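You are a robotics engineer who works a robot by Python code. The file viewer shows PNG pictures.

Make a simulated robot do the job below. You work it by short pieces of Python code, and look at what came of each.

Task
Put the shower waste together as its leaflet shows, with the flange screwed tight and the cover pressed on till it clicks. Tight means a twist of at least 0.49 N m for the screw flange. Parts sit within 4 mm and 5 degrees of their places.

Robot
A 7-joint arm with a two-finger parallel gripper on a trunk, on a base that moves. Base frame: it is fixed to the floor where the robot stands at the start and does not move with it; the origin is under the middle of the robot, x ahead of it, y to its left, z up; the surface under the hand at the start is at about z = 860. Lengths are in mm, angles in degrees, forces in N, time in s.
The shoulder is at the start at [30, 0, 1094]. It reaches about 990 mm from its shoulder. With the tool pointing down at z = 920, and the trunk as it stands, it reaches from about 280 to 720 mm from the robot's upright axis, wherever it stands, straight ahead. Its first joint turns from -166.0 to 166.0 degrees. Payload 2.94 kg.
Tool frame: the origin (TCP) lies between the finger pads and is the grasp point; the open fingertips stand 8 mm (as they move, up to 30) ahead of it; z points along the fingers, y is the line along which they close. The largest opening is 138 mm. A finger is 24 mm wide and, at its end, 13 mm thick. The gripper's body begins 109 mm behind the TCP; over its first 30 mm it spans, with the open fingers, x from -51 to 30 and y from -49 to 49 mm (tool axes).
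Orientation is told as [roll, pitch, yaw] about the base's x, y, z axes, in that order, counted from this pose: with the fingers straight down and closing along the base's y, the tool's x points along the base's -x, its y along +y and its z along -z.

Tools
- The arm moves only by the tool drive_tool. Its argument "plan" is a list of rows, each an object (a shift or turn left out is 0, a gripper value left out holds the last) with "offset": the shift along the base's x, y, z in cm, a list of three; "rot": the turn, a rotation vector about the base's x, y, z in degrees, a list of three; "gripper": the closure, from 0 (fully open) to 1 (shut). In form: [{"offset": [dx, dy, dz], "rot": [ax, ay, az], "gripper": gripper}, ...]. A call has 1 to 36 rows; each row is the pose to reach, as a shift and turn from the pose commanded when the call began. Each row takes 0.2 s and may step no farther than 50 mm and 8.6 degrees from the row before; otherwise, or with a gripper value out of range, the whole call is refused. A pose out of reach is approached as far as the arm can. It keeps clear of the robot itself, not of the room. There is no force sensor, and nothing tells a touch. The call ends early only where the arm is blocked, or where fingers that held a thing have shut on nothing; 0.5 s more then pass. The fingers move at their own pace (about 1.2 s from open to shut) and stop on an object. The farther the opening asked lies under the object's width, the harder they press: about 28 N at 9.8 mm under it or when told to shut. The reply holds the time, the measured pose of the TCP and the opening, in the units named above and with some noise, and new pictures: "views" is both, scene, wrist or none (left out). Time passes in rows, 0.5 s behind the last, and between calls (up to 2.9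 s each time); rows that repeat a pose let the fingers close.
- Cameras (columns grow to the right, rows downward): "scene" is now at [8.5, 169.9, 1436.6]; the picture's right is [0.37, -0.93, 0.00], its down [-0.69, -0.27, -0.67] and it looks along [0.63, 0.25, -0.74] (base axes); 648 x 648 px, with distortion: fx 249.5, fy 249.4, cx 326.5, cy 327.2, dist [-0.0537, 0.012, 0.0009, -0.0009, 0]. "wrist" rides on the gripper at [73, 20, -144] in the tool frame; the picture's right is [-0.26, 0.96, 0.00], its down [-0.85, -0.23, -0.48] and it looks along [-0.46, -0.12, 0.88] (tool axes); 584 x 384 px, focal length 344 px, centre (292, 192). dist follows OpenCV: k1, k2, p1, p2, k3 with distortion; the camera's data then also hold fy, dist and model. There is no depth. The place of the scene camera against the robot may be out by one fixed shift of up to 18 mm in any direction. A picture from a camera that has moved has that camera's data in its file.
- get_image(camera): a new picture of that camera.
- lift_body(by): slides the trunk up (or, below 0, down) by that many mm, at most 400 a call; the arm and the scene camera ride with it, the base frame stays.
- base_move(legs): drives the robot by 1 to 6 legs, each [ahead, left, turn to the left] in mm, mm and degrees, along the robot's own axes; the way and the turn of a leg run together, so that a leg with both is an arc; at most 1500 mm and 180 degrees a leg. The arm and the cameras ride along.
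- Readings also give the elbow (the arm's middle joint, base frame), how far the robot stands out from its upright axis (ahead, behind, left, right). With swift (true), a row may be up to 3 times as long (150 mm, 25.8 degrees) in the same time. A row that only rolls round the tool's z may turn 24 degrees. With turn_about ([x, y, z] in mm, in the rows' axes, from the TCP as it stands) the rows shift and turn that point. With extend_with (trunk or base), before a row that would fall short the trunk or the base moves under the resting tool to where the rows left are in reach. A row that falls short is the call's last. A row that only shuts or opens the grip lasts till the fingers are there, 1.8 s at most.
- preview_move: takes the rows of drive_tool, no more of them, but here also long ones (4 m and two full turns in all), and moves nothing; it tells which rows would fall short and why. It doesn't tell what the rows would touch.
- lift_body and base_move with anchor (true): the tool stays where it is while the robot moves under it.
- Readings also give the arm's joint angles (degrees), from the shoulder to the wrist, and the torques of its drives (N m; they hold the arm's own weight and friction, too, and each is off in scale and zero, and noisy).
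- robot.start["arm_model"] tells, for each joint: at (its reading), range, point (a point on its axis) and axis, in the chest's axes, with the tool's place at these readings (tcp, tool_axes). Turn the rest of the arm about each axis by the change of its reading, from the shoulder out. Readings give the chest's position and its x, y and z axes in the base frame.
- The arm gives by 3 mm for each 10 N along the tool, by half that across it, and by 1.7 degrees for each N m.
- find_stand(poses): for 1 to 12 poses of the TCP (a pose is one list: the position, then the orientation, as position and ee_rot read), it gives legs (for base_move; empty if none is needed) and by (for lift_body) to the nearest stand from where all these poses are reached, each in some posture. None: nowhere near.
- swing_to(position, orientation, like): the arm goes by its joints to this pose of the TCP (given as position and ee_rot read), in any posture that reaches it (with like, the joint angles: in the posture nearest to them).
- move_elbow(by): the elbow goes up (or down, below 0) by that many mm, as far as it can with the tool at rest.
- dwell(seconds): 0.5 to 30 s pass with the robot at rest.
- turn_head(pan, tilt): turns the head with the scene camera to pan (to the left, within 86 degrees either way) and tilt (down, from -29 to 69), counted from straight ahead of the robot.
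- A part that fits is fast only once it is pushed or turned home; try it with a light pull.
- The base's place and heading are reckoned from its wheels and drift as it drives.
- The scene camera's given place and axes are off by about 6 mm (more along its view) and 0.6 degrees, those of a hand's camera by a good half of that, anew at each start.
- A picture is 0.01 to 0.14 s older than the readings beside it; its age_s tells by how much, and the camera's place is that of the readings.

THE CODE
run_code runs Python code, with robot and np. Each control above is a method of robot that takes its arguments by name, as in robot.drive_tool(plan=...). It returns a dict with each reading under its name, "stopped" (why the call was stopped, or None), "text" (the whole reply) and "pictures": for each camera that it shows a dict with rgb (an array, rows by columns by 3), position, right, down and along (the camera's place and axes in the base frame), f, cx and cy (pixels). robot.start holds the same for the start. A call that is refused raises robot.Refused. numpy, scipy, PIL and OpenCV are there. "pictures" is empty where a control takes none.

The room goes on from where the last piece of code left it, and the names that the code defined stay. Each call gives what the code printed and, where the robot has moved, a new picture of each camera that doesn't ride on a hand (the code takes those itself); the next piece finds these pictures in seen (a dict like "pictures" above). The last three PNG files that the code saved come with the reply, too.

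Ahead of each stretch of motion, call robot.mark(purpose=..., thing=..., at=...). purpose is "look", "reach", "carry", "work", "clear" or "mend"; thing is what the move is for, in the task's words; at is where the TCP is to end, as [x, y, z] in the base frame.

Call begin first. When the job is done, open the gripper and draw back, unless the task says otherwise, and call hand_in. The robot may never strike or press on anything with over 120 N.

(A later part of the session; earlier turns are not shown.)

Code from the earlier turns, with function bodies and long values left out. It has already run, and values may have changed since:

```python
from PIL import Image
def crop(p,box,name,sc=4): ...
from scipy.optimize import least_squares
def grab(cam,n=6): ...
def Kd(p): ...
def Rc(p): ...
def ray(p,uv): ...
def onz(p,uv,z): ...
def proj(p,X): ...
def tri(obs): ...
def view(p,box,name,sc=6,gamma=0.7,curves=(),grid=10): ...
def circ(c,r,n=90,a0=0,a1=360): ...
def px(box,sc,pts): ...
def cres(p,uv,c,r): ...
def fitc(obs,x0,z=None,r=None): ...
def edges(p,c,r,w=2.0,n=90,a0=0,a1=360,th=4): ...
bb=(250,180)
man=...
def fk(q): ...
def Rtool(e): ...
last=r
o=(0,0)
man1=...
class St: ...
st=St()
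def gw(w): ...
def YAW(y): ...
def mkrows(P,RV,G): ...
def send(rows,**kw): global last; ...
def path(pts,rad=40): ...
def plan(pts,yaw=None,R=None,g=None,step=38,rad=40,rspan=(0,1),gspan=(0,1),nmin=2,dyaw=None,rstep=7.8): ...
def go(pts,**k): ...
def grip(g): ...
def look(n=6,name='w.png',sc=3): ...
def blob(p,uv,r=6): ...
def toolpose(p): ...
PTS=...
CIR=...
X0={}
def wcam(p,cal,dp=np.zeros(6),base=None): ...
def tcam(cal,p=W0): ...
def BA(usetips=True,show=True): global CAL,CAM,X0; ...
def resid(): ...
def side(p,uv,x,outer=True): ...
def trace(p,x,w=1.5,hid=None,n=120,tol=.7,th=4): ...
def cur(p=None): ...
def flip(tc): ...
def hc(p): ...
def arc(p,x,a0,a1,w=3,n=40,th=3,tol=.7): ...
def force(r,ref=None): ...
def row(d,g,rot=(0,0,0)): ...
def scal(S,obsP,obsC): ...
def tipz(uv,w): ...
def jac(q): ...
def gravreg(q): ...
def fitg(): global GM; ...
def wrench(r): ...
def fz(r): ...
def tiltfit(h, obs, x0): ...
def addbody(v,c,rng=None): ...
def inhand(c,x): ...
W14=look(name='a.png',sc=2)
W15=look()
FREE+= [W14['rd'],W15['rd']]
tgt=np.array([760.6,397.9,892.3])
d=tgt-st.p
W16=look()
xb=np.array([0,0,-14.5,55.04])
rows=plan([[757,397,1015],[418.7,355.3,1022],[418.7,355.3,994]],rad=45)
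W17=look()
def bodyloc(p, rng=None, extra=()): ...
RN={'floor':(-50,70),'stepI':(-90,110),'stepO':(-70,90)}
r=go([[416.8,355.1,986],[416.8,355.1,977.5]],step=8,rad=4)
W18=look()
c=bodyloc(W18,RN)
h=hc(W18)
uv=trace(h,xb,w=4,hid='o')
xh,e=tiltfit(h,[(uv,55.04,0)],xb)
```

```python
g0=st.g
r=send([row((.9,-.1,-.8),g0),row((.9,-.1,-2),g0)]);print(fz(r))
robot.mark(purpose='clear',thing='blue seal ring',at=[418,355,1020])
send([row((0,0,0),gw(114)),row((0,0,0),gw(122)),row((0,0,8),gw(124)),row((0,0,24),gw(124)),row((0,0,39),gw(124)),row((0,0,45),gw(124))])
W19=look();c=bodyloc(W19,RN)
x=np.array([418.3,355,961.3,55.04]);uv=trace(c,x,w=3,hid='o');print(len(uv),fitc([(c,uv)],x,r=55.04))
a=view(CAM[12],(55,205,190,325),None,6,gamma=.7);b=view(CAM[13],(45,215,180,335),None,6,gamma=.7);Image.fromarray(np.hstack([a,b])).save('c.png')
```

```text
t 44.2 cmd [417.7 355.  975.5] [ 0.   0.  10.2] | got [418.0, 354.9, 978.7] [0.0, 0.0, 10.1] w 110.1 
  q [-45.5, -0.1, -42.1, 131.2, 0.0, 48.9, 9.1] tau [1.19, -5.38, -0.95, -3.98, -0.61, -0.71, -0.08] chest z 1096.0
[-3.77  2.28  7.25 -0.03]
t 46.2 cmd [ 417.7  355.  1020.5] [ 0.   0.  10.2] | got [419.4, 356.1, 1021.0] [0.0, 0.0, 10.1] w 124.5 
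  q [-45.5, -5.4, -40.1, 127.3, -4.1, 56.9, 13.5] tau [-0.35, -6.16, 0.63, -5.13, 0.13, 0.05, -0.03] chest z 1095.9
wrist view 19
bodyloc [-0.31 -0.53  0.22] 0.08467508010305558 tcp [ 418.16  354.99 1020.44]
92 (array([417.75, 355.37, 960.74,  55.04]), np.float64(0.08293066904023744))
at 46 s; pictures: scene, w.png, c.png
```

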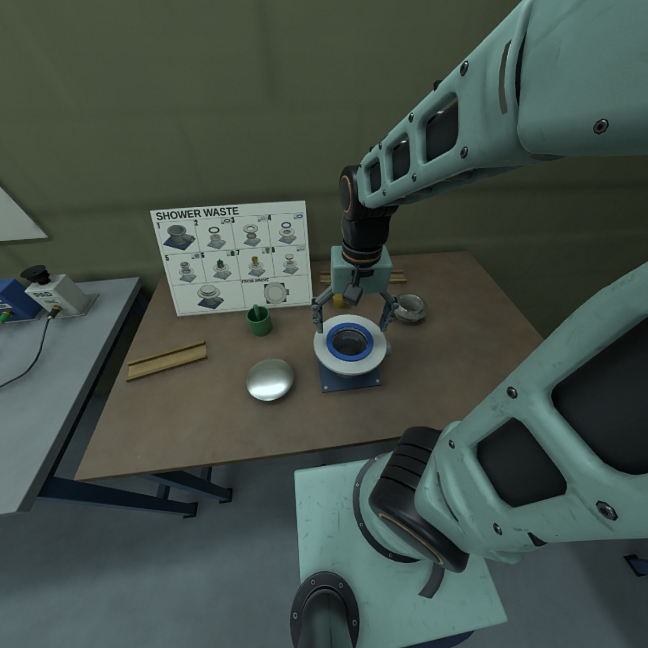

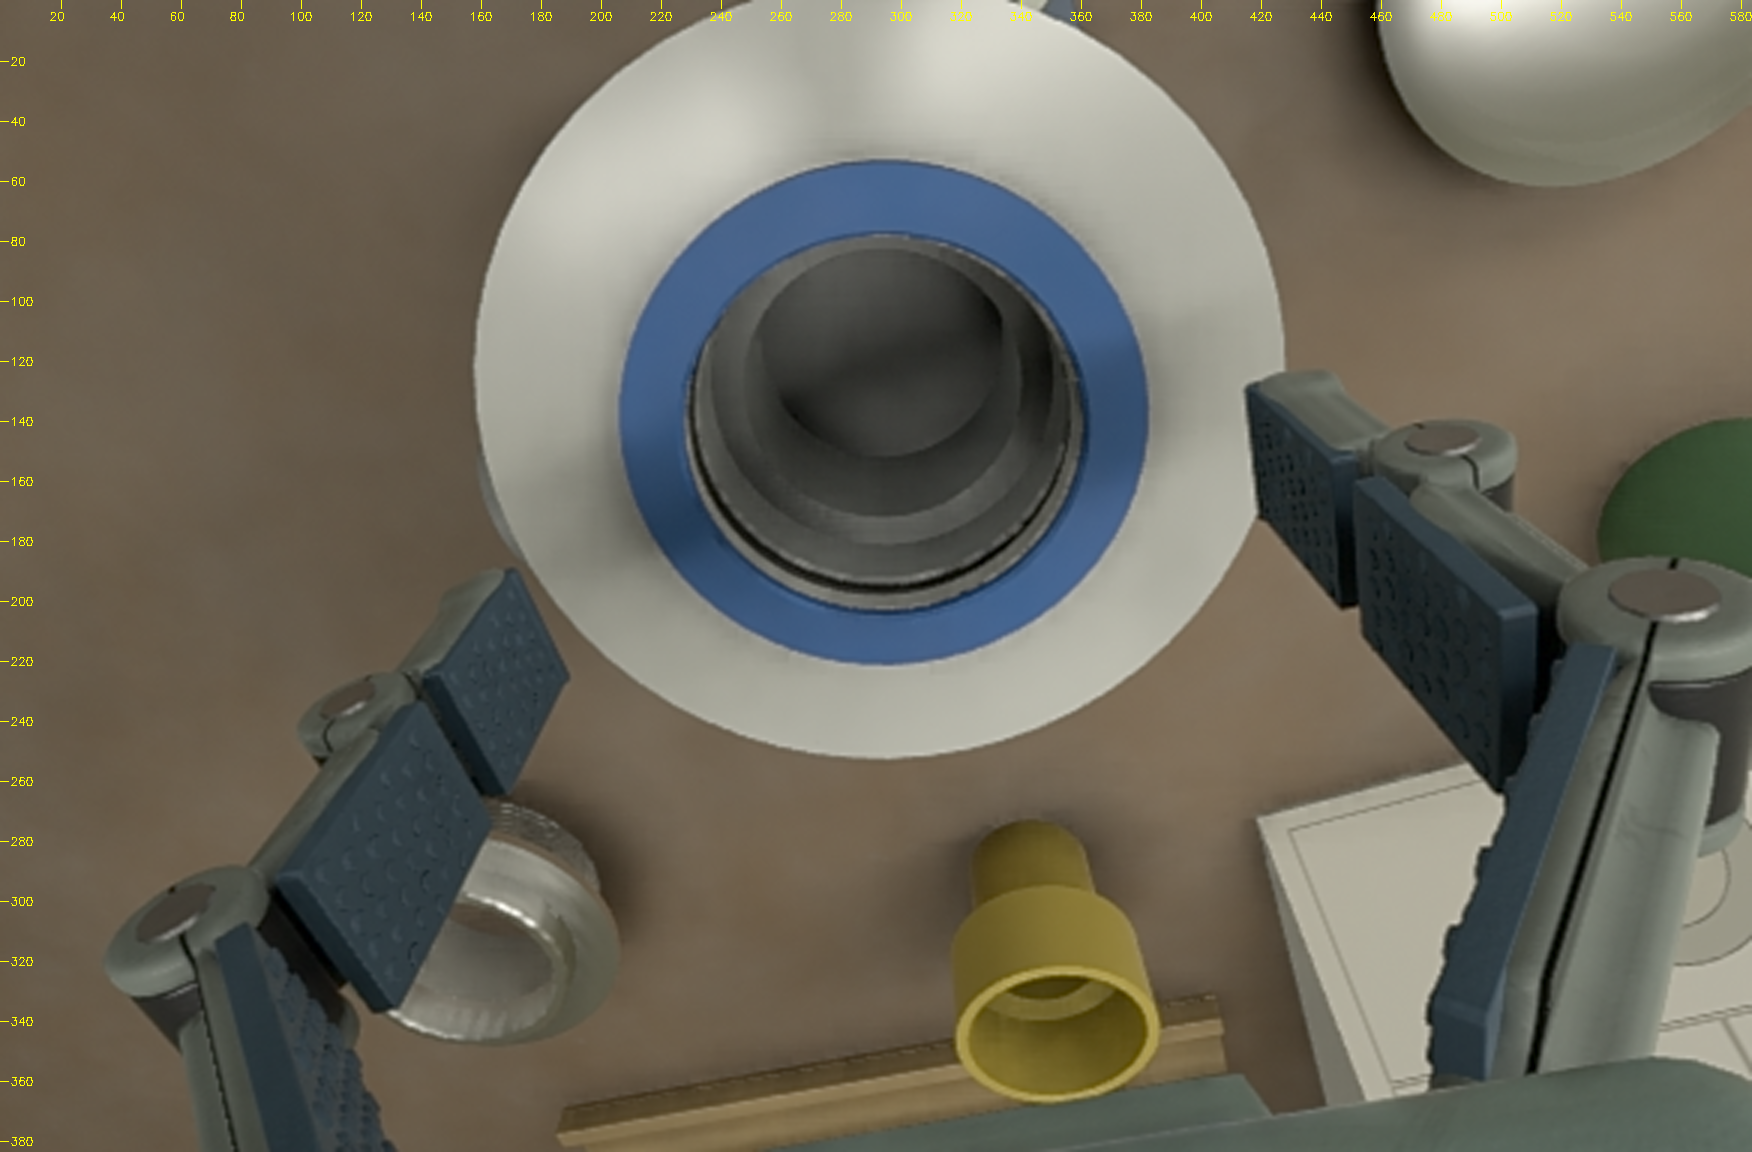

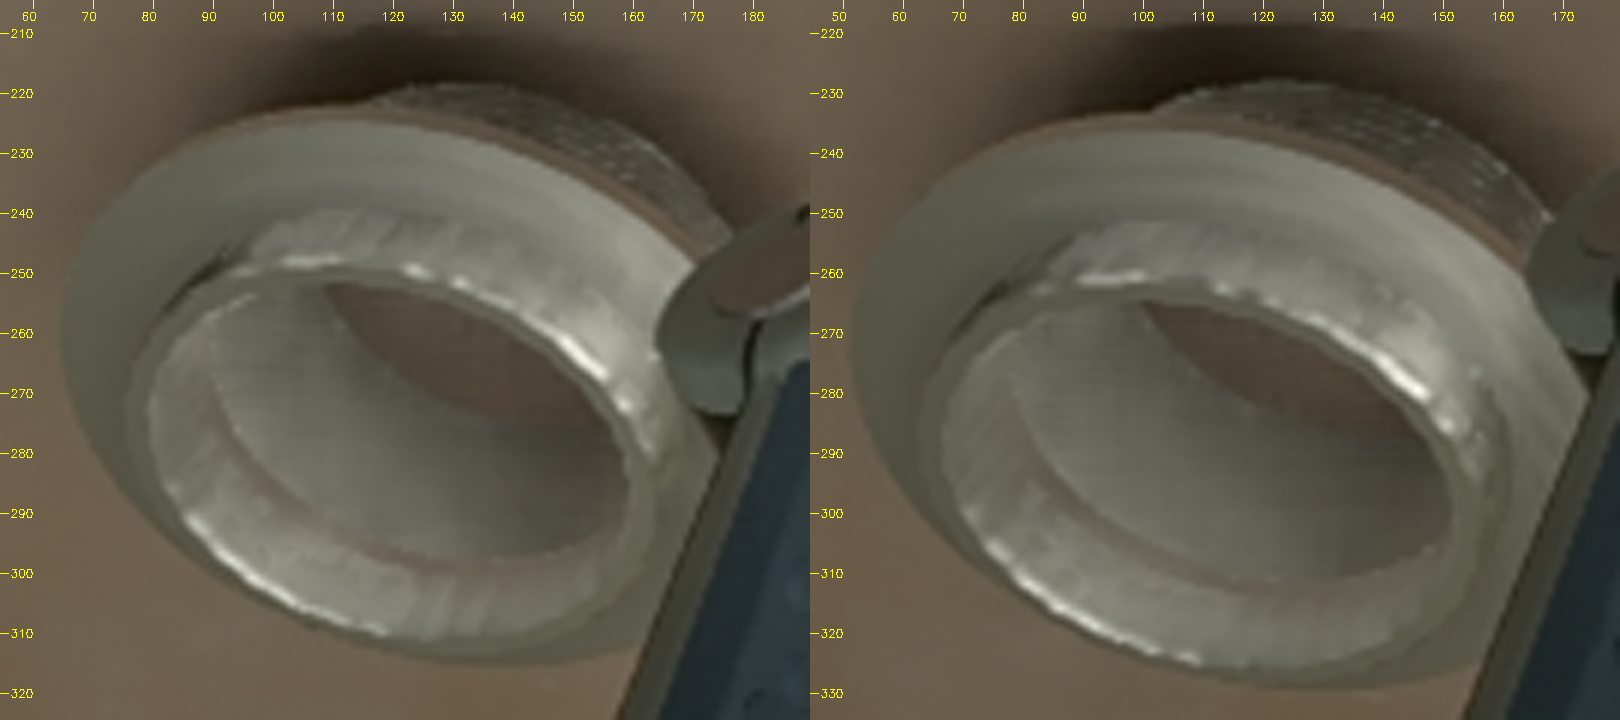

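```python
A=(55,205);B=(45-135,215)
FL={
'disc':{0:px(bb,6,[(92,400),(300,576),(516,400)]),1:man1['flO'][:2],12:px(A,6,[(59,340),(490,666),(340,120),(130,500),(600,200)]),13:px(B,6,[(851,340),(1330,690),(1130,128),(1440,220)])},
'colO':{0:man['flC'][1][1],12:px(A,6,[(127,400),(480,652),(660,490),(330,262)]),13:px(B,6,[(917,410),(1483,510),(1120,280)])},
'colI':{0:px(bb,6,[(165,435),(305,545),(443,435),(305,325)]),12:px(A,6,[(148,410),(470,640),(630,500),(330,282)]),13:px(B,6,[(940,430),(1290,666),(1453,510),(1140,302)])},
'botO':{0:px(bb,6,[(295,214)]),1:px(o,3,[(241,695),(150,617)]),12:px(A,6,[(460,82),(600,115),(700,190)]),13:px(B,6,[(1280,80),(1430,115),(1530,190)])},
'botI':{0:px(bb,6,[(300,433),(220,412),(380,408)]),12:px(A,6,[(530,425),(400,375),(340,315)]),13:px(B,6,[(1350,436),(1220,390),(1160,335)])},
'stepF':{0:px(bb,6,[(300,507),(220,480),(385,478)]),12:px(A,6,[(490,559),(330,520),(228,420)]),13:px(B,6,[(1300,580),(1130,535),(1030,430)])},
}
for k,d in FL.items(): print(k,fitc([(CAM[v],uv) for v,uv in d.items()],[626,184,890,40]))
for k,d in FL.items():
    f=lambda x:np.concatenate([cres(CAM[v],uv,np.array([626,184,x[0]]),x[1]) for v,uv in d.items()]);print(k,least_squares(f,[890,40.],loss='soft_l1',f_scale=.4).x)
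for dy in (170,180,-150,-160):
    print(dy,robot.preview_move(plan=[row((0,0,0),st.g,(0,0,dy/2)),row((0,0,0),st.g,(0,0,dy))])['text'])
```

```text
disc (array([626.27, 183.64, 893.54,  54.98]), np.float64(0.17637984939839207))
colO (array([621.11, 185.93, 909.96,  38.49]), np.float64(0.15571077805523167))
colI (array([622.13, 185.1 , 909.35,  35.01]), np.float64(0.11585612148324743))
botO (array([-117860.37,   38456.54,     879.03,  124462.5 ]), np.float64(1.936260823676337))
botI (array([127090.02, -55800.08,    859.26, 138272.67]), np.float64(1.8282966628736834))
stepF (array([625.89, 183.55, 892.16,  32.13]), np.float64(0.16515646516733812))
disc [893.85  55.01]
colO [905.35  39.18]
colI [905.97  35.58]
botO [860.74  40.65]
botI [899.63  20.27]
stepF [891.94  32.44]
170 every row is in reach
180 every row is in reach
-150 every row is in reach
-160 every row is in reach
at 46 s; pictures: scene
```

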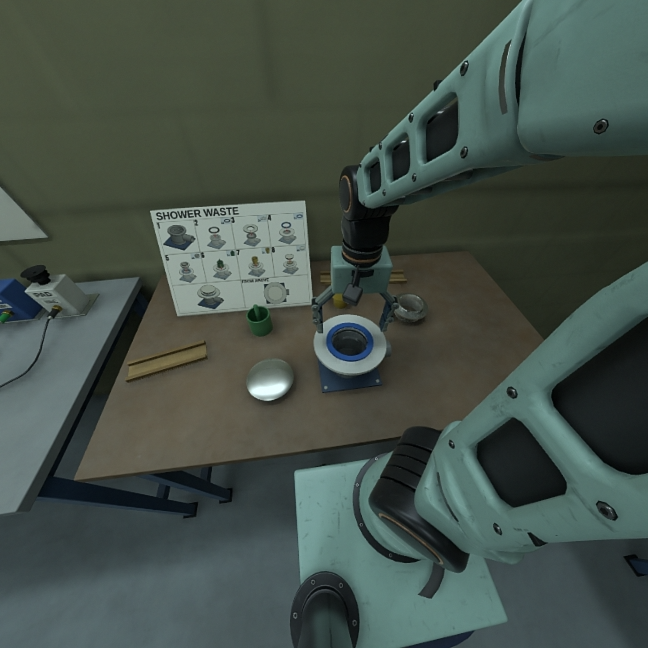

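```python
FREE+=[W19['rd']]
robot.mark(purpose='reach',thing='screw flange',at=[626,184,928])
rows=plan([[615,193,1015],[626,183.7,958]],dyaw=140,g=gw(94),gspan=(.2,.8),rspan=(0,.95),rad=50,rstep=8.5)
print(len(rows),robot.preview_move(plan=rows)['text'])
r=send(rows);print(fz(r));W20=look();c=cur()
view(c,(190,35,400,240),'a.png',6,gamma=.7,curves=[proj(c,circ([626.1,183.7,z],rr)) for z,rr in ((893.8,55),(906,39),(906,35.5),(860,33.5))]);
```

```text
21 every row is in reach
t 50.8 cmd [626.  183.7 958. ] [  0.    0.  150.2] | got [626.0, 182.3, 958.0] [-0.1, -0.1, 150.2] w 92.9 
  q [5.3, 30.9, -24.5, 94.2, 14.6, 58.3, -168.9] tau [0.13, -19.66, -1.62, -4.75, 0.11, -0.11, -0.05] chest z 1095.8
[-0.51  0.14  1.89 -0.02]
wrist view 20
at 51 s; pictures: scene, w.png, a.png
```

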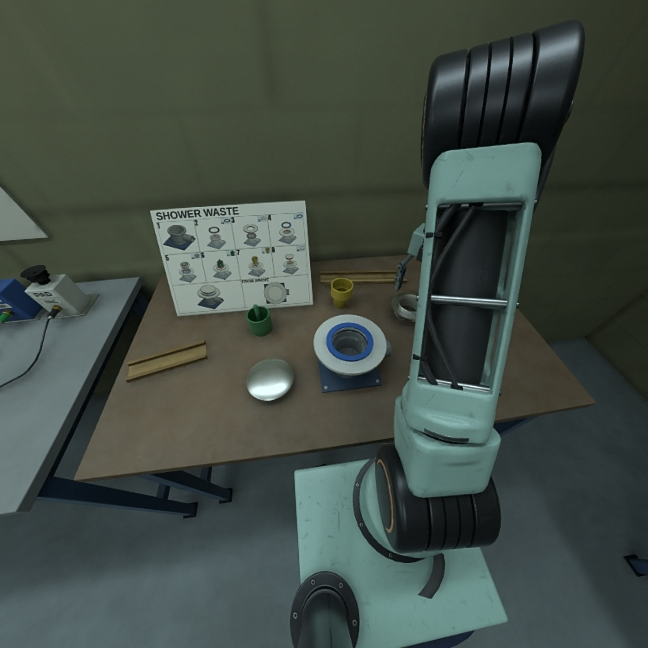

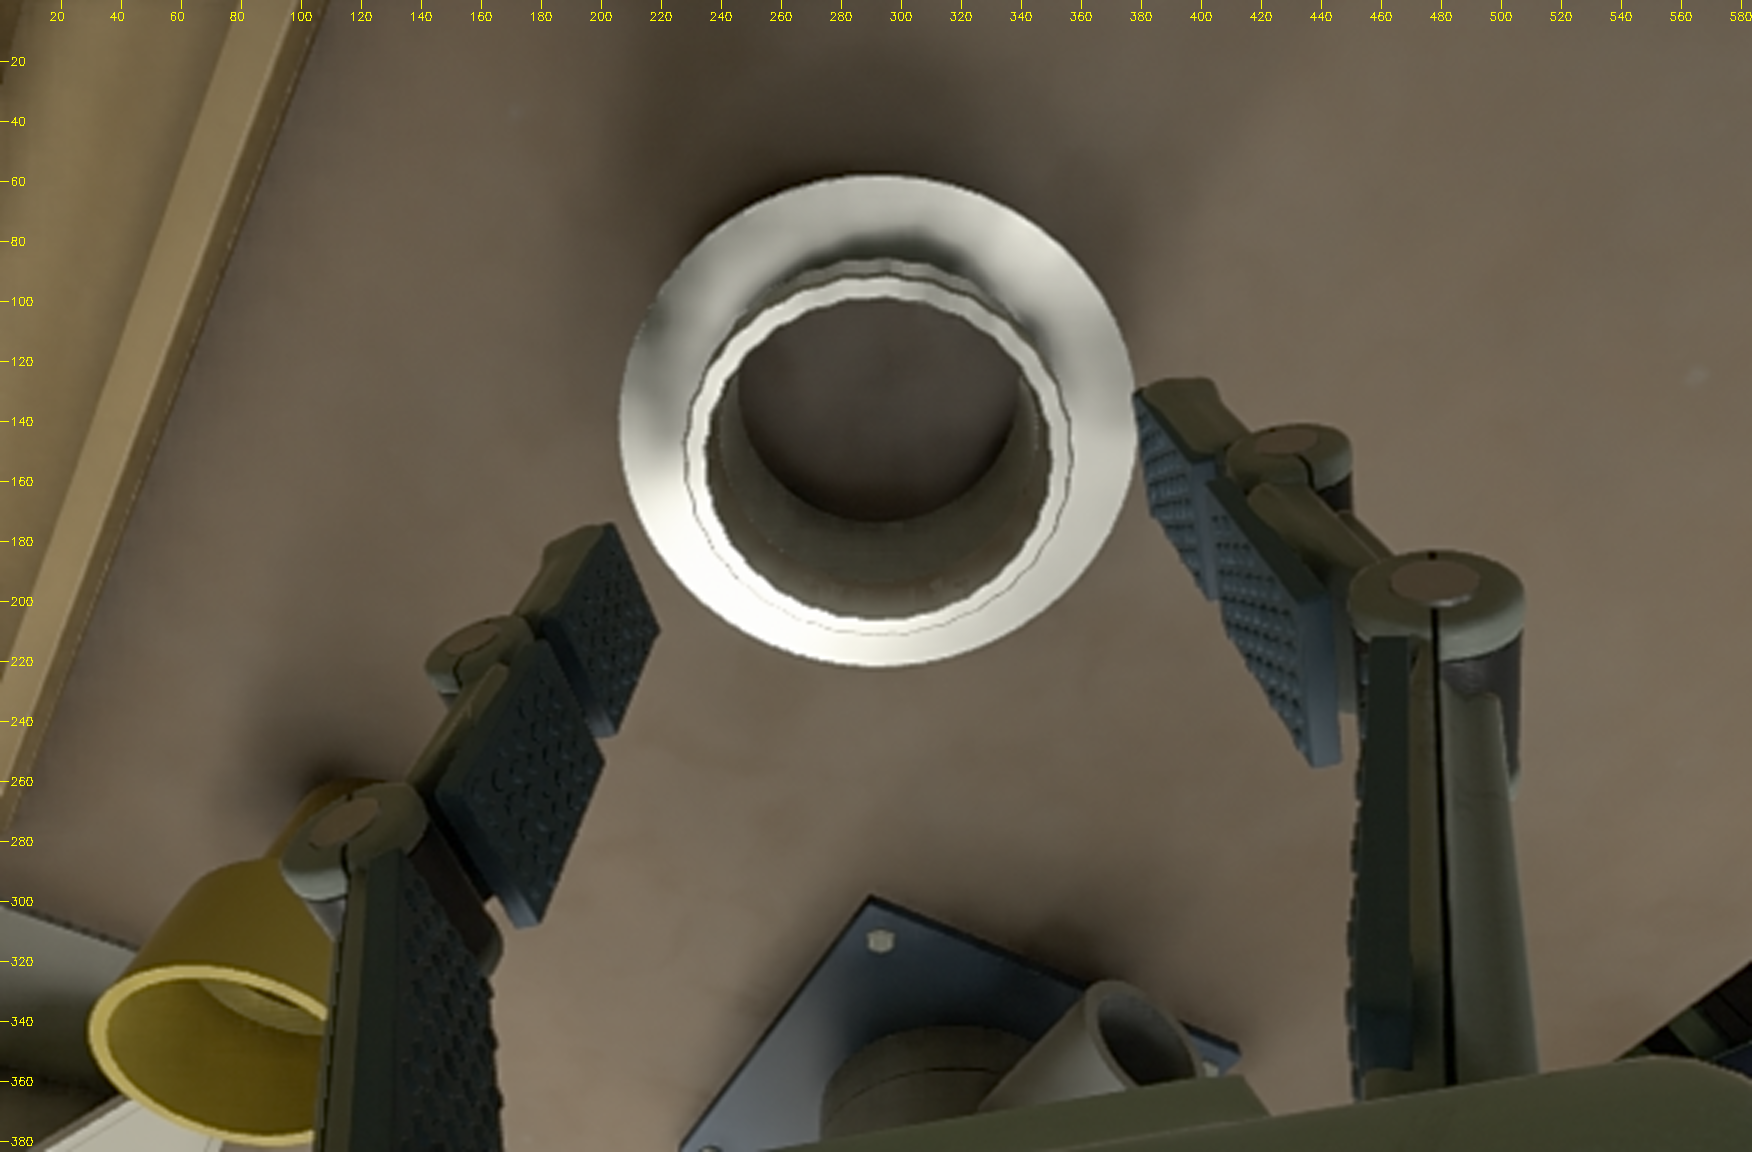

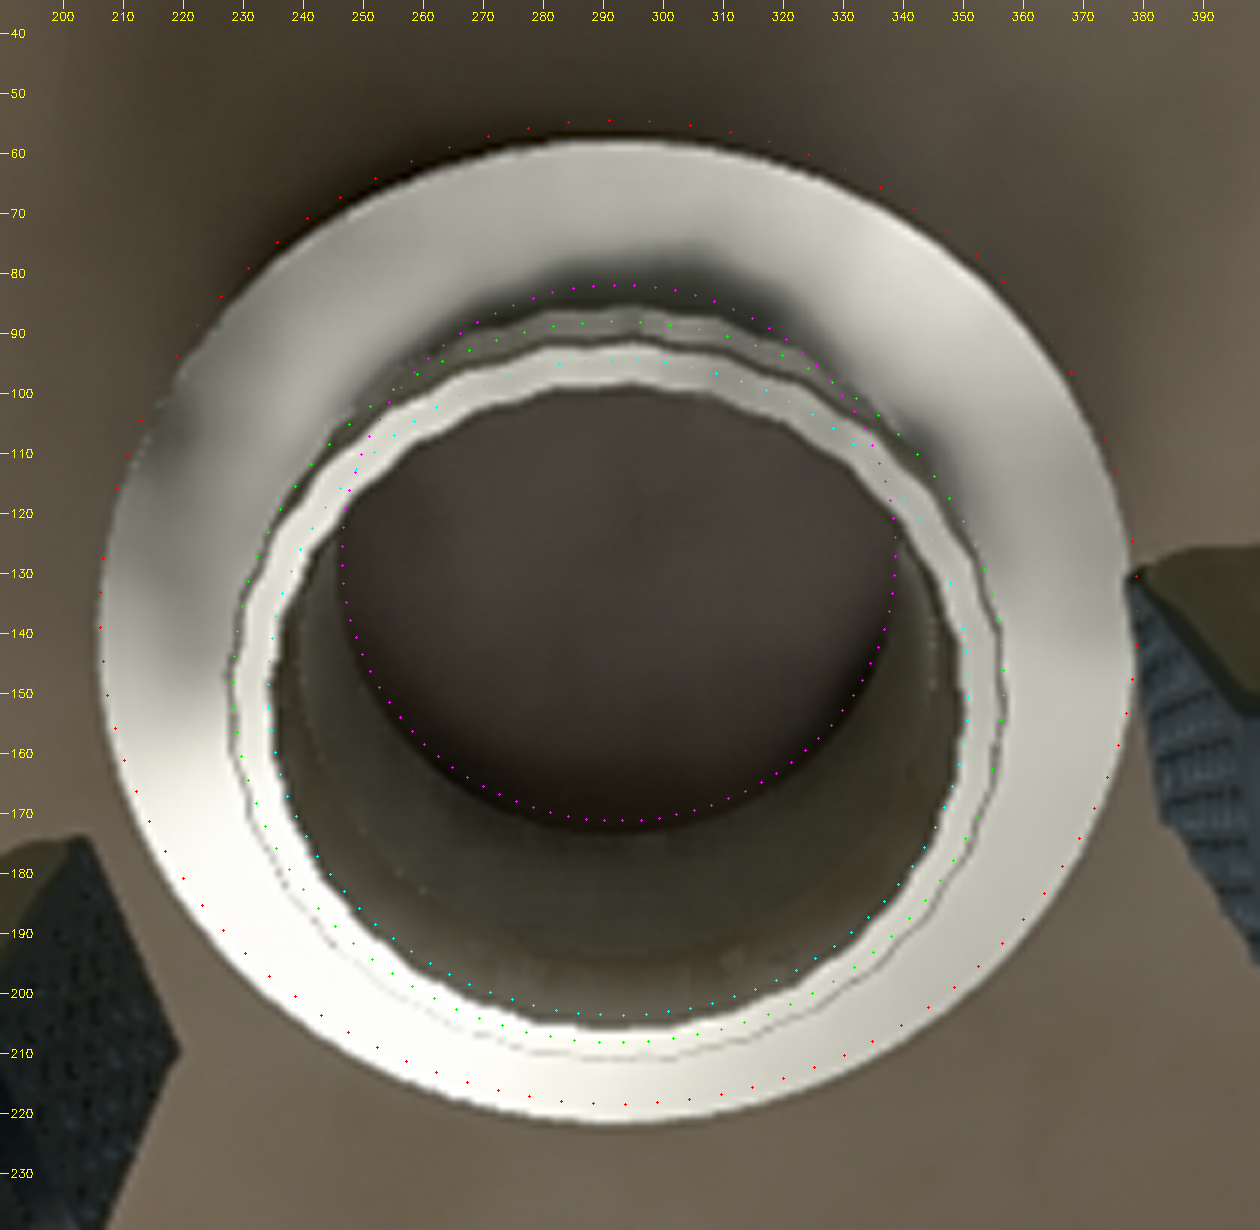

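```python
xf=np.array([626.2,183.7,893.7,55])
CIR['disc']=dict(FL['disc']);CIR['disc'][20]=trace(c,xf,w=5,th=8)
x,_=fitc([(c,CIR['disc'][20])],xf,r=55);print(x)
CIR['colI']=dict(FL['colI']);CIR['colI'][20]=trace(c,np.r_[x[:2],906,35.3],w=2.5,th=12)
X0['disc']=xf;X0['colI']=np.array([626,184,906,35.3])
PTS['bC'][20]=blob(W20,(293,313),7)
CIR['yel'][20]=px(o,3,[(88,1030),(195,965),(290,1147),(150,1105),(300,990)])
BA(True,1);resid();c=CAM[20];print(X0['v20'],c['tcp'])
```

```text
[625.   185.12 894.89  55.  ]
rms 0.3513526613149656
cal [ 3.36  0.23 -0.27 -0.15  0.27  0.13] +- [0.35 0.19 0.85 0.05 0.05 0.04]
base [2.35 1.75 0.25] +- [0.7  0.86 0.07]
a [11.95  0.22] +- [0.11 0.27]
t137.9 [7.81] +- [0.59]
t126.1 [13.58] +- [0.68]
bA [373.21 274.55 866.53] +- [0.38 0.42 1.28]
bB [337.58 399.97 867.11] +- [0.43 0.34 1.18]
bC [498.34 310.07 867.44] +- [0.37 0.3  0.94]
bD [462.88 435.55 866.63] +- [0.45 0.29 1.18]
r1 [769.92 176.65 871.93] +- [0.59 0.53 1.25]
r2 [828.   187.63 873.34] +- [0.92 0.56 1.4 ]
r3 [819.35 185.33 871.58] +- [0.9  0.59 1.44]
r4 [778.85 178.77 873.08] +- [0.63 0.51 1.19]
stem [501.64 613.25 953.83] +- [0.54 0.51 1.13]
s1 [376.58 726.31 868.42] +- [0.58 0.36 1.41]
s2 [428.14 756.23 870.65] +- [0.73 0.41 1.49]
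bodyO [418.12 354.92 943.18  58.04] +- [0.33 0.21 0.9  0.09]
bodyI [417.9  355.32 942.1   41.52] +- [0.34 0.22 0.91 0.08]
yel [636.03 393.89 938.98  33.16] +- [0.34 0.22 0.86 0.07]
grT [501.99 612.79 920.69  32.01] +- [0.43 0.26 0.93 0.07]
bluO [760.4  398.29 878.24  55.02] +- [0.46 0.29 0.98 0.16]
blkO [785.24 260.53 877.65  57.07] +- [0.54 0.31 1.09 0.2 ]
floor [418.01 355.09 882.51  33.52] +- [0.34 0.22 1.02 0.19]
stepI [417.91 355.16 924.72  33.38] +- [0.33 0.2  0.87 0.06]
stepO [417.89 355.12 925.04  41.01] +- [0.34 0.21 0.91 0.13]
whO [353.52 828.76 879.14  85.68] +- [0.53 0.57 1.46 0.46]
whP [418.23 354.47 956.91  85.06] +- [0.35 0.22 0.92 0.25]
disc [625.16 184.43 895.05  55.08] +- [0.33 0.31 0.85 0.12]
colI [625.09 184.27 907.12  35.31] +- [0.33 0.31 0.84 0.08]
bA {0: [-0.2, -0.2], 1: [-0.2, 0.1], 6: [-0.2, -0.2], 7: [0.4, 0.3], 8: [0.0, -0.1]}
bB {0: [-0.0, -0.0], 1: [-0.0, 0.0]}
bC {0: [-0.1, -0.1], 2: [0.1, 0.1], 20: [0.0, 0.0]}
bD {1: [-0.1, -0.0], 2: [0.1, 0.1], 8: [-0.0, -0.0]}
r1 {0: [0.2, 0.6], 2: [-0.2, -0.3], 3: [-0.1, 0.1], 4: [0.1, -0.1]}
r2 {0: [0.2, -0.2], 2: [0.2, 0.0], 3: [-0.2, 0.0]}
r3 {0: [0.5, -0.3], 2: [0.1, -0.0], 3: [-0.2, 0.1]}
r4 {0: [-0.1, -0.1], 2: [-0.2, -0.1], 3: [0.1, -0.3], 4: [-0.0, 0.3]}
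stem {1: [-0.1, -0.6], 2: [0.1, 0.3]}
s1 {1: [0.1, 0.7], 9: [-0.0, -0.2]}
s2 {1: [0.1, 0.3], 9: [-0.0, -0.1]}
bodyO {0: (115, 0.21), 1: (116, 0.21), 2: (67, 0.16), 6: (31, 0.33), 7: (12, 0.5)}
bodyI {0: (118, 0.2), 1: (119, 0.26), 2: (62, 0.32)}
yel {0: (76, 0.14), 1: (71, 0.17), 2: (117, 0.16), 8: (37, 0.16), 12: (38, 0.19), 20: (5, 0.86)}
grT {1: (76, 0.15), 2: (108, 0.14), 9: (60, 0.19)}
bluO {0: (64, 0.14), 1: (64, 0.16), 2: (67, 0.14), 3: (20, 0.15), 15: (92, 0.19)}
blkO {0: (63, 0.17), 2: (65, 0.17), 3: (88, 0.17), 4: (88, 0.17)}
floor {0: (4, 0.64), 1: (3, 0.14), 6: (36, 0.18), 7: (36, 0.2), 12: (40, 0.13), 13: (39, 0.17), 17: (35, 0.2), 14: (38, 0.12)}
stepI {0: (116, 0.22), 1: (100, 0.31), 2: (71, 0.17), 6: (90, 0.42), 7: (106, 0.41), 8: (115, 0.2), 12: (40, 0.14), 13: (39, 0.15), 17: (31, 0.25), 14: (40, 0.14)}
stepO {0: (3, 0.38), 1: (3, 0.27), 6: (39, 0.21), 7: (38, 0.24), 12: (40, 0.15), 13: (38, 0.14), 17: (34, 0.17), 14: (39, 0.13)}
whO {1: (42, 0.13), 9: (81, 0.16), 10: (71, 0.17)}
whP {14: (84, 0.15), 17: (87, 0.16)}
disc {0: (3, 0.16), 1: (2, 0.12), 12: (5, 0.5), 13: (4, 0.4), 20: (115, 0.19)}
colI {0: (4, 0.44), 12: (4, 0.24), 13: (4, 0.24), 20: (120, 0.27)}
[ 0.07 -0.63  0.08  0.01 -0.   -0.04] [626.18 182.18 958.21]
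at 51 s; pictures: none, as the robot has not moved
```

```python
FREE+=[W20['rd']];fitg()
uvb=px((190,35),6,[(620,307),(520,322),(730,322)])
print('collar base',least_squares(lambda z:cres(c,uvb,np.r_[X0['disc'][:2],z],39.3),[896.]).x)
r=go([[625.1,185.2,940],[625.1,185.2,927.3]],step=12,rad=5);print(fz(r))
W21=look();h=hc(W21)
def flange_in(h,x0,w=4):
    uv=trace(h,np.r_[x0[:3],55.08],w=w,th=6);x,_=fitc([(h,uv)],np.r_[x0[:3],55],r=55.08)
    uv2=trace(h,np.r_[x[:2],x[2]+12.07,35.31],w=2.5,th=8)
    xt,e=tiltfit(h,[(uv,55.08,0),(uv2,35.31,12.07)],x);print('flange',len(uv),len(uv2),x,xt,round(e,2));return xt
xh=flange_in(h,[0,0,-32.3])
```

```text
[ -6.07 -22.69  46.55 141.59  -0.15  -2.3    0.17   2.48   0.03   0.01   0.  ] [0.26 0.43 0.19 0.24 0.07 0.09 0.04]
collar base [891.81]
t 52.1 cmd [625.1 185.2 927.3] [  0.    0.  150.2] | got [624.7, 184.8, 927.2] [-0.1, -0.1, 150.2] w 92.9 
  q [11.2, 32.1, -16.0, 96.3, 10.7, 53.3, -165.7] tau [0.11, -21.1, -1.12, -4.76, 0.07, -0.08, -0.05] chest z 1093.9
[-0.51  0.14  0.07 -0.03]
wrist view 21
flange 98 106 [  0.15   0.37 -31.92  55.08] [  0.19   0.4  -32.1   -0.23  -0.22] 0.15
at 52 s; pictures: scene, w.png
```

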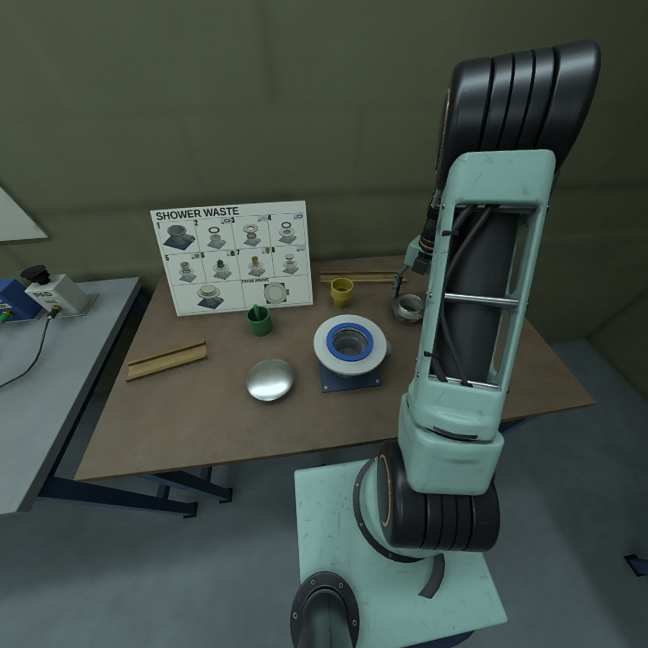

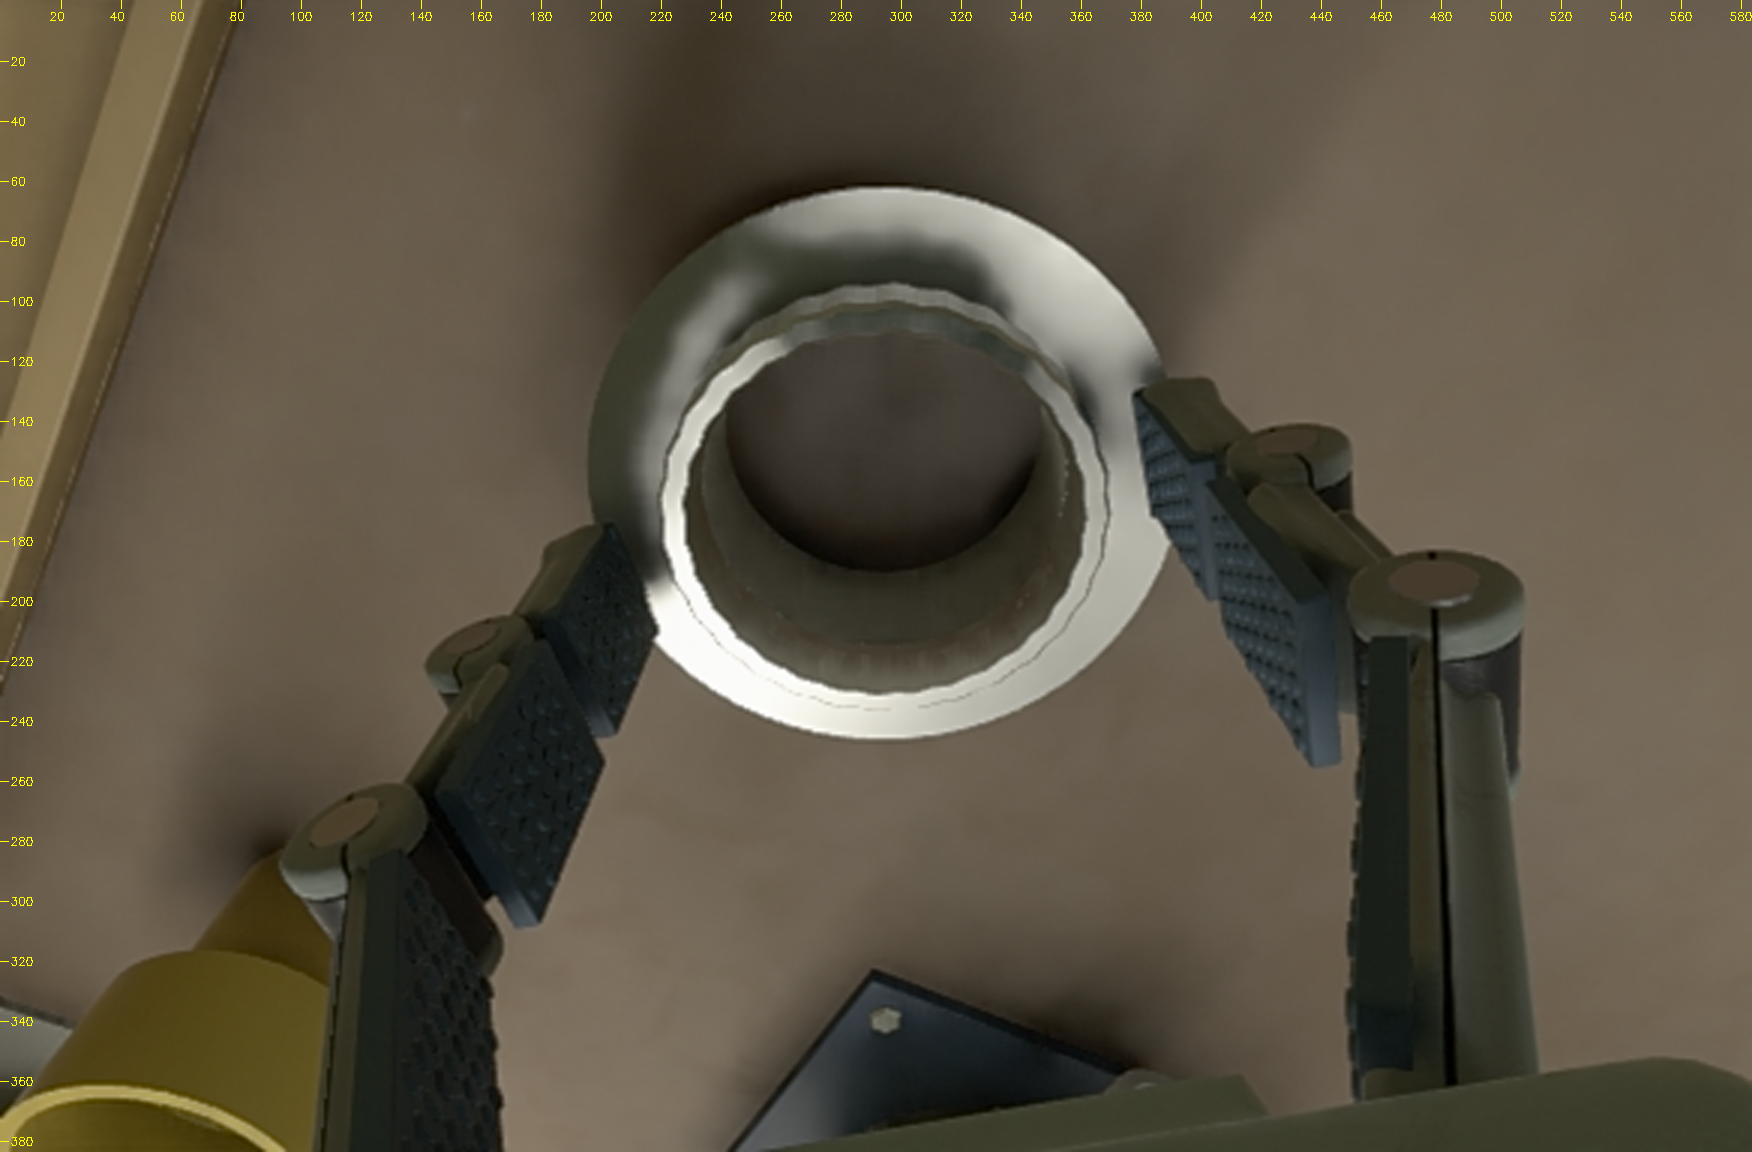

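```python
r=send([row((0,0,-1.5),gw(86)),row((0,0,-1.5),gw(68))]);print(fz(r))
assert 74<r['gripper_width']<82
robot.mark(purpose='carry',thing='screw flange',at=[418,355,1000])
rows=plan([[620,188,1062],[418,355,1068],[418,355,1038]],dyaw=29.8,rad=50,rspan=(.2,.9))
print(len(rows),robot.preview_move(plan=rows)['text'])
r=send(rows);print(fz(r));W22=look();xh=flange_in(hc(W22),[0,0,-30.6])
c=bodyloc(W22);print(inhand(c,xh))
```

```text
t 52.8 cmd [625.1 185.2 925.8] [  0.    0.  150.2] | got [625.0, 184.9, 924.6] [-0.1, -0.1, 150.2] w 79.3 
  q [11.2, 32.2, -16.0, 96.3, 10.7, 53.2, -165.7] tau [-0.33, -21.25, -1.01, -4.49, 0.07, -0.04, 0.01] chest z 1093.8
[-0.26 -0.15  0.31 -0.  ]
14 every row is in reach
t 57.8 cmd [ 418.  355. 1038.] [  0.   0. 180.] | got [417.5, 355.3, 1037.3] [0.0, -0.2, 179.9] w 79.3 
  q [89.3, 27.1, 109.4, 125.3, -27.8, 67.1, -130.4] tau [0.5, -4.64, 4.49, -5.6, 0.03, 0.09, 0.02] chest z 1092.3
[ 0.5   0.19 -4.42 -0.03]
wrist view 22
flange 94 110 [  0.08  -0.07 -30.72  55.08] [  0.07  -0.04 -30.64  -0.04  -0.05] 0.19
bodyloc [ 0.69 -0.92  0.31] 0.09328004575519822 tcp [ 418.61  354.76 1038.34]
[ 418.49  354.8  1007.7 ]
at 58 s; pictures: scene, w.png
```

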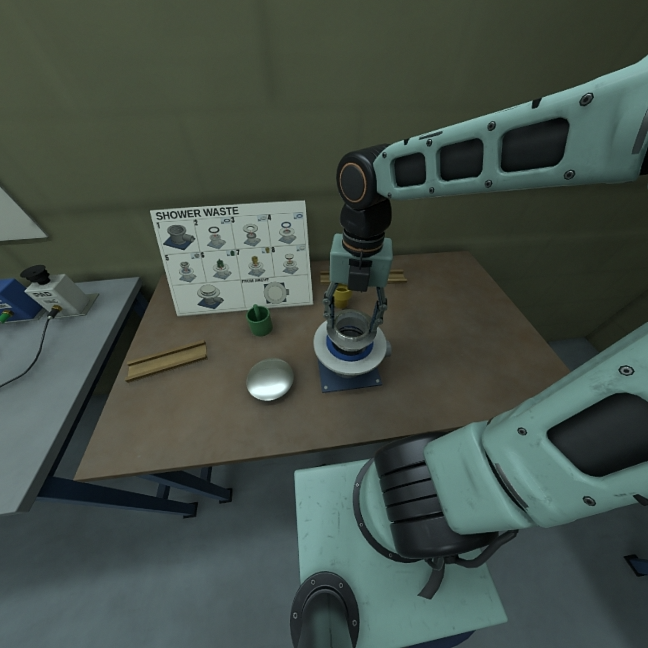

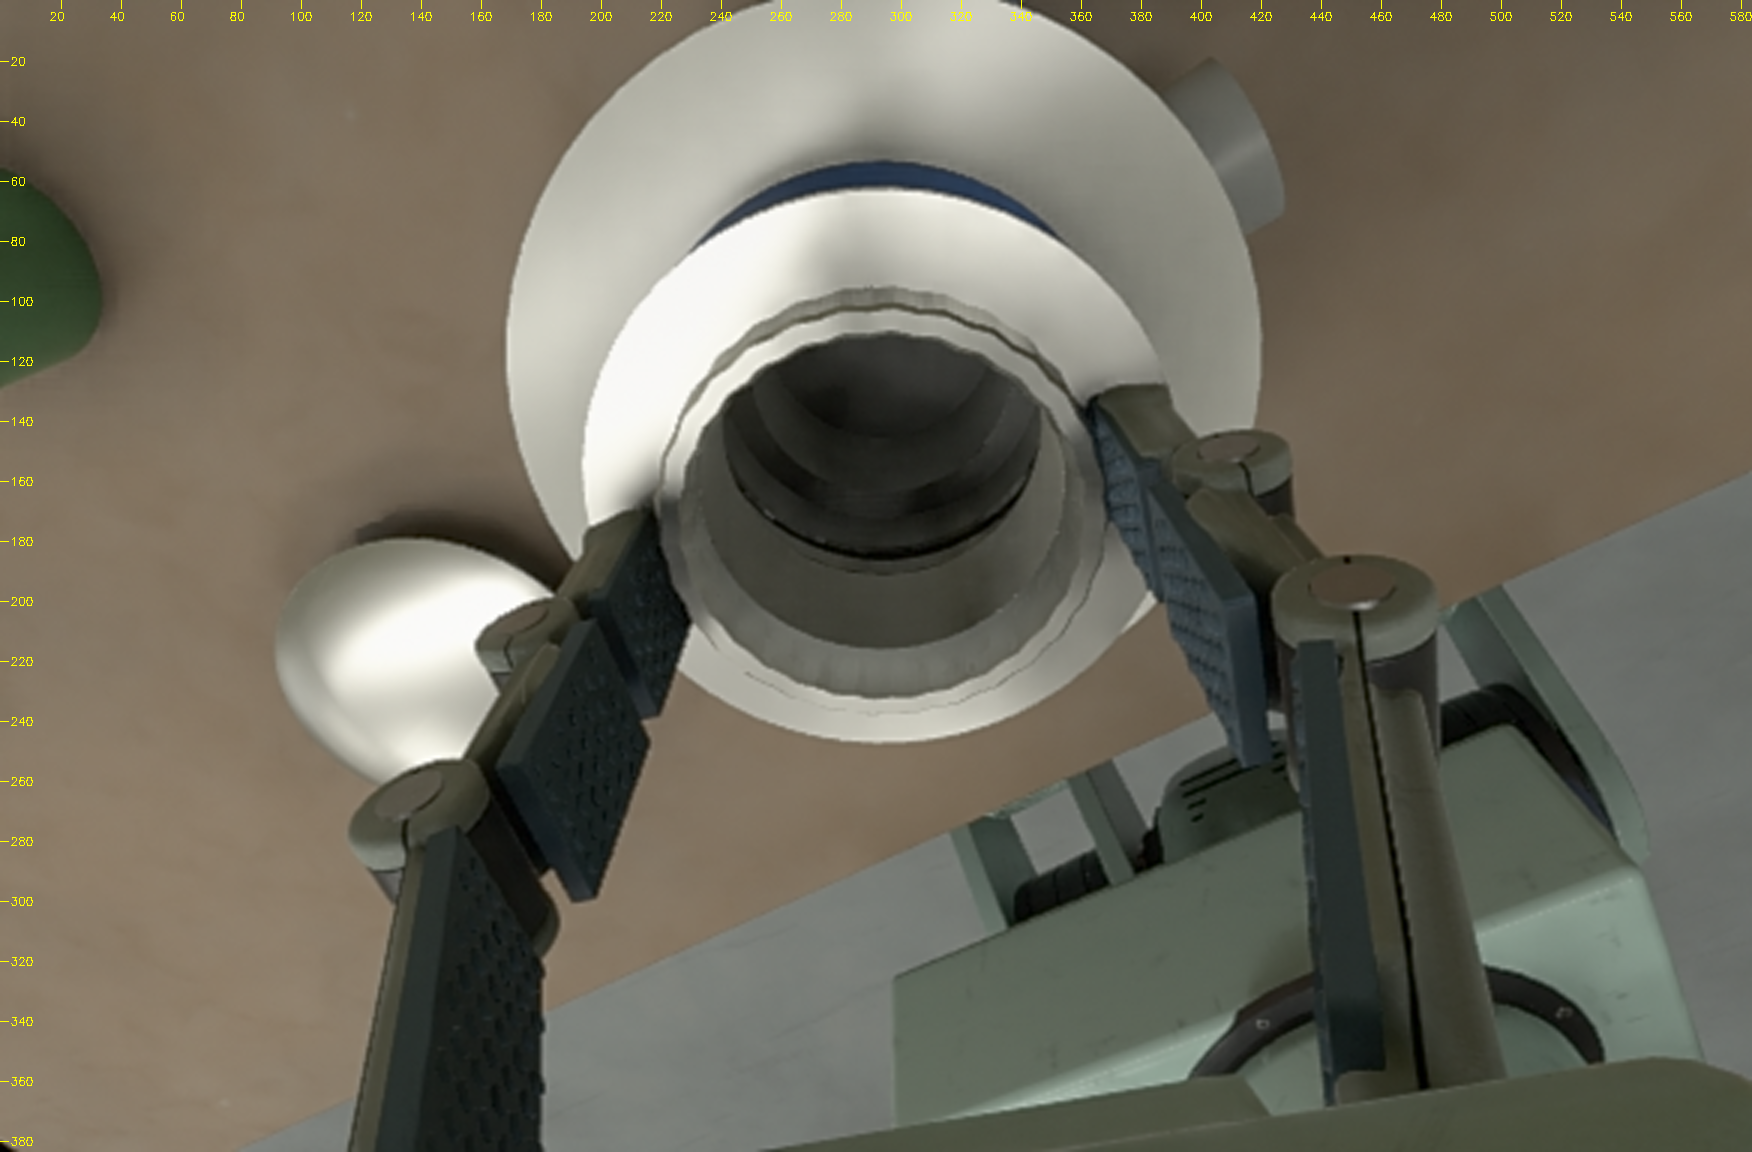

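```python
F0=fz(r)
r=go([[417.7,355.1,1028],[417.7,355.1,1002]],step=9,rad=4);print(fz(r)-F0)
W23=look(sc=2);xh=flange_in(hc(W23),xh);c=bodyloc(W23);print(inhand(c,xh))
def sview(name='s.png',box=(300,285,405,395),sc=8,curves=()):
    global Sx
    Sx=grab('scene',6);view(Sx,box,name,sc,curves=curves);return Sx
sview();
```

```text
t 59.4 cmd [ 417.7  355.1 1002. ] [  0.   0. 180.] | got [418.0, 355.1, 1004.7] [0.1, -0.2, 179.8] w 79.3 
  q [84.7, 26.3, 102.6, 128.5, -29.4, 61.4, -129.6] tau [-0.61, -4.6, 2.16, -2.95, -0.51, -0.95, 0.03] chest z 1093.8
[-4.52 -1.74 15.42  0.01]
wrist view 23
flange 94 105 [  0.14  -0.12 -30.96  55.08] [  0.12  -0.05 -30.73  -0.26   0.14] 0.17
bodyloc [ 0.74 -0.75 -0.03] 0.055701763933143 tcp [ 418.25  354.97 1005.65]
[418.04 354.99 974.92]
at 59 s; pictures: scene, w.png, s.png
```

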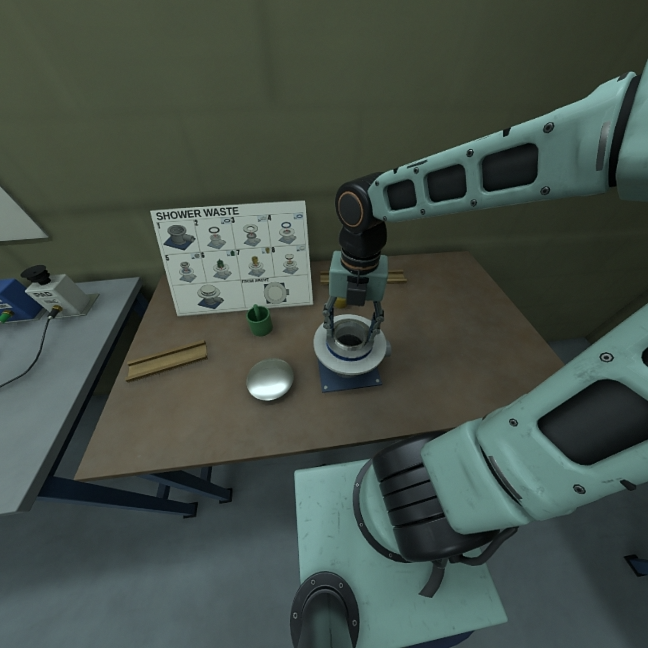

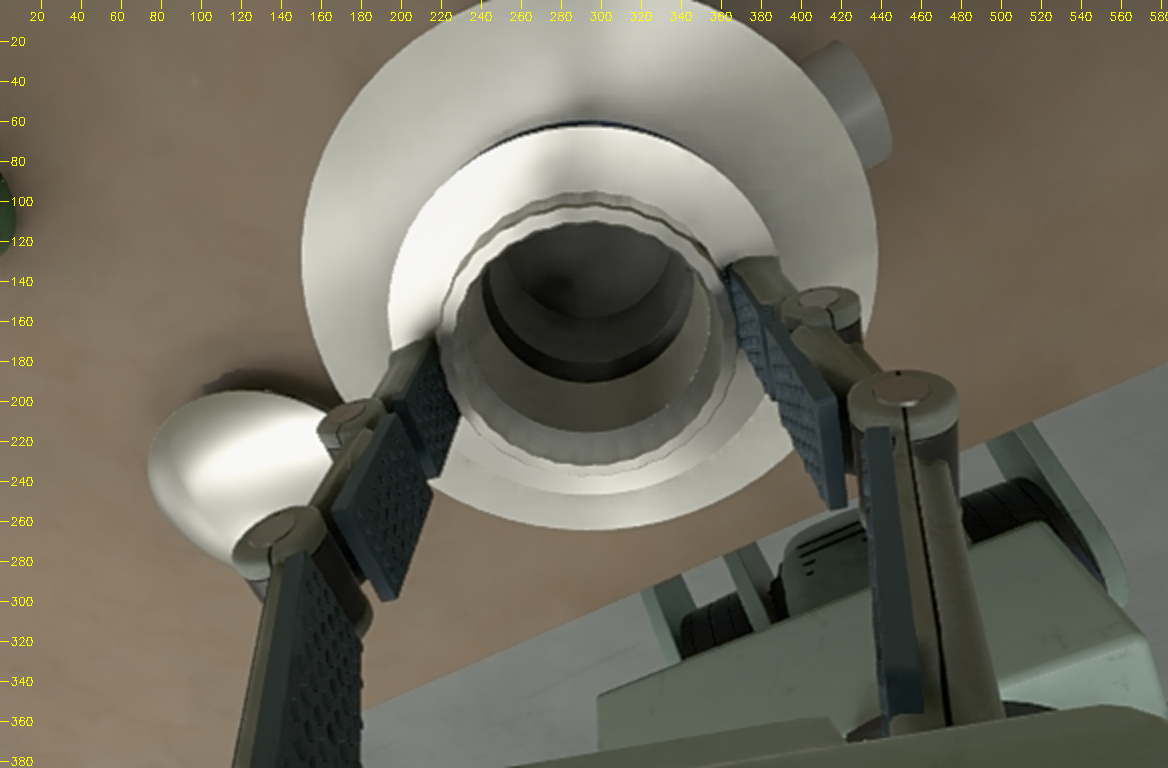

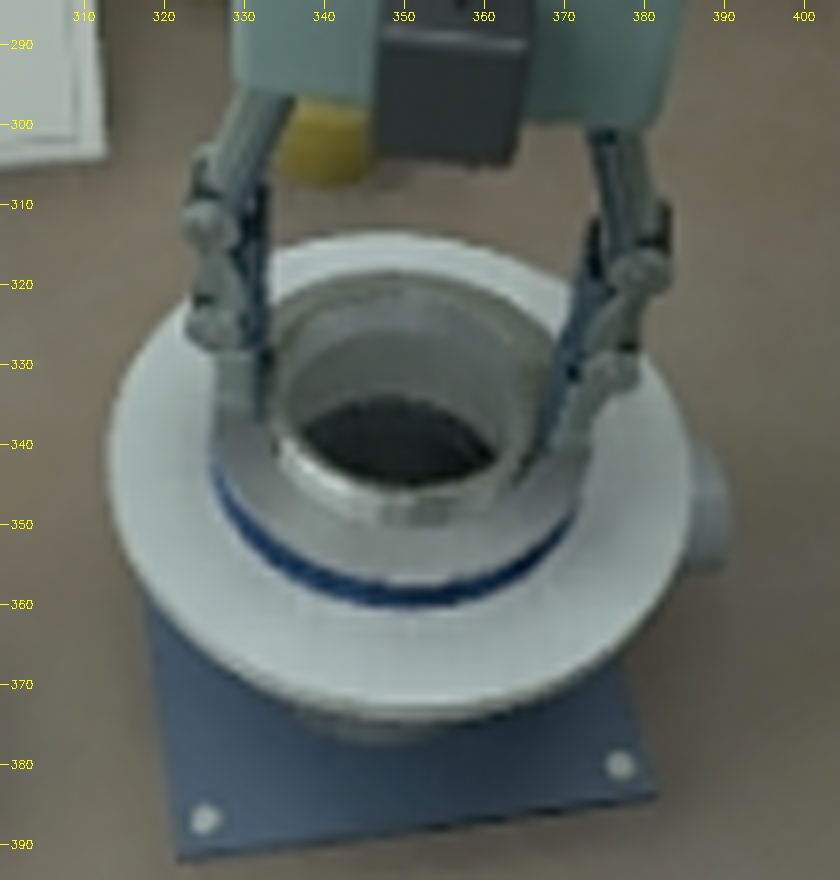

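```python
robot.mark(purpose='work',thing='screw flange',at=[418,355,996])
def turnrows(ang,dz=0,step=16,g=None):
    g=st.g if g is None else g
    for n in range(1,37):
        k=np.arange(n)+.5; v=np.minimum(1,np.minimum(k/1.5,(n-k)/1.5)); u=np.cumsum(v)/v.sum()
        if np.diff(np.r_[0,u]).max()*abs(ang)<=step:break
    return [row((0,0,dz*a),g,(0,0,ang*a)) for a in u]
TURN=[(0,974.92)]
def check(tot,name='w.png'):
    global xh,c
    p=look(n=4,sc=2,name=name);xh=flange_in(hc(p),xh);c=bodyloc(p);P=inhand(c,xh);TURN.append((tot,P[2]));print('turned',tot,'flange at',P,'load',fz(last)-F0);return p
r=send(turnrows(-135));W24=check(135)
```

```text
t 61.8 cmd [ 417.7  355.1 1002. ] [ 0.  0. 45.] | got [417.6, 355.4, 1003.5] [0.0, -0.1, 45.3] w 79.3 
  q [111.7, 6.0, 117.9, 128.9, -6.4, 54.0, -19.3] tau [0.48, 1.2, 0.49, -4.65, -0.1, -0.83, 0.14] chest z 1094.1
wrist view 24
flange 93 106 [  0.25  -0.04 -30.71  55.08] [  0.19   0.01 -30.4   -0.09   0.13] 0.19
bodyloc [-0.04 -0.05  0.26] 0.058898579459293034 tcp [ 417.56  354.89 1004.16]
turned 135 flange at [417.69 355.07 973.76] load [-3.34 -0.48  8.5   0.16]
at 62 s; pictures: scene, w.png
```

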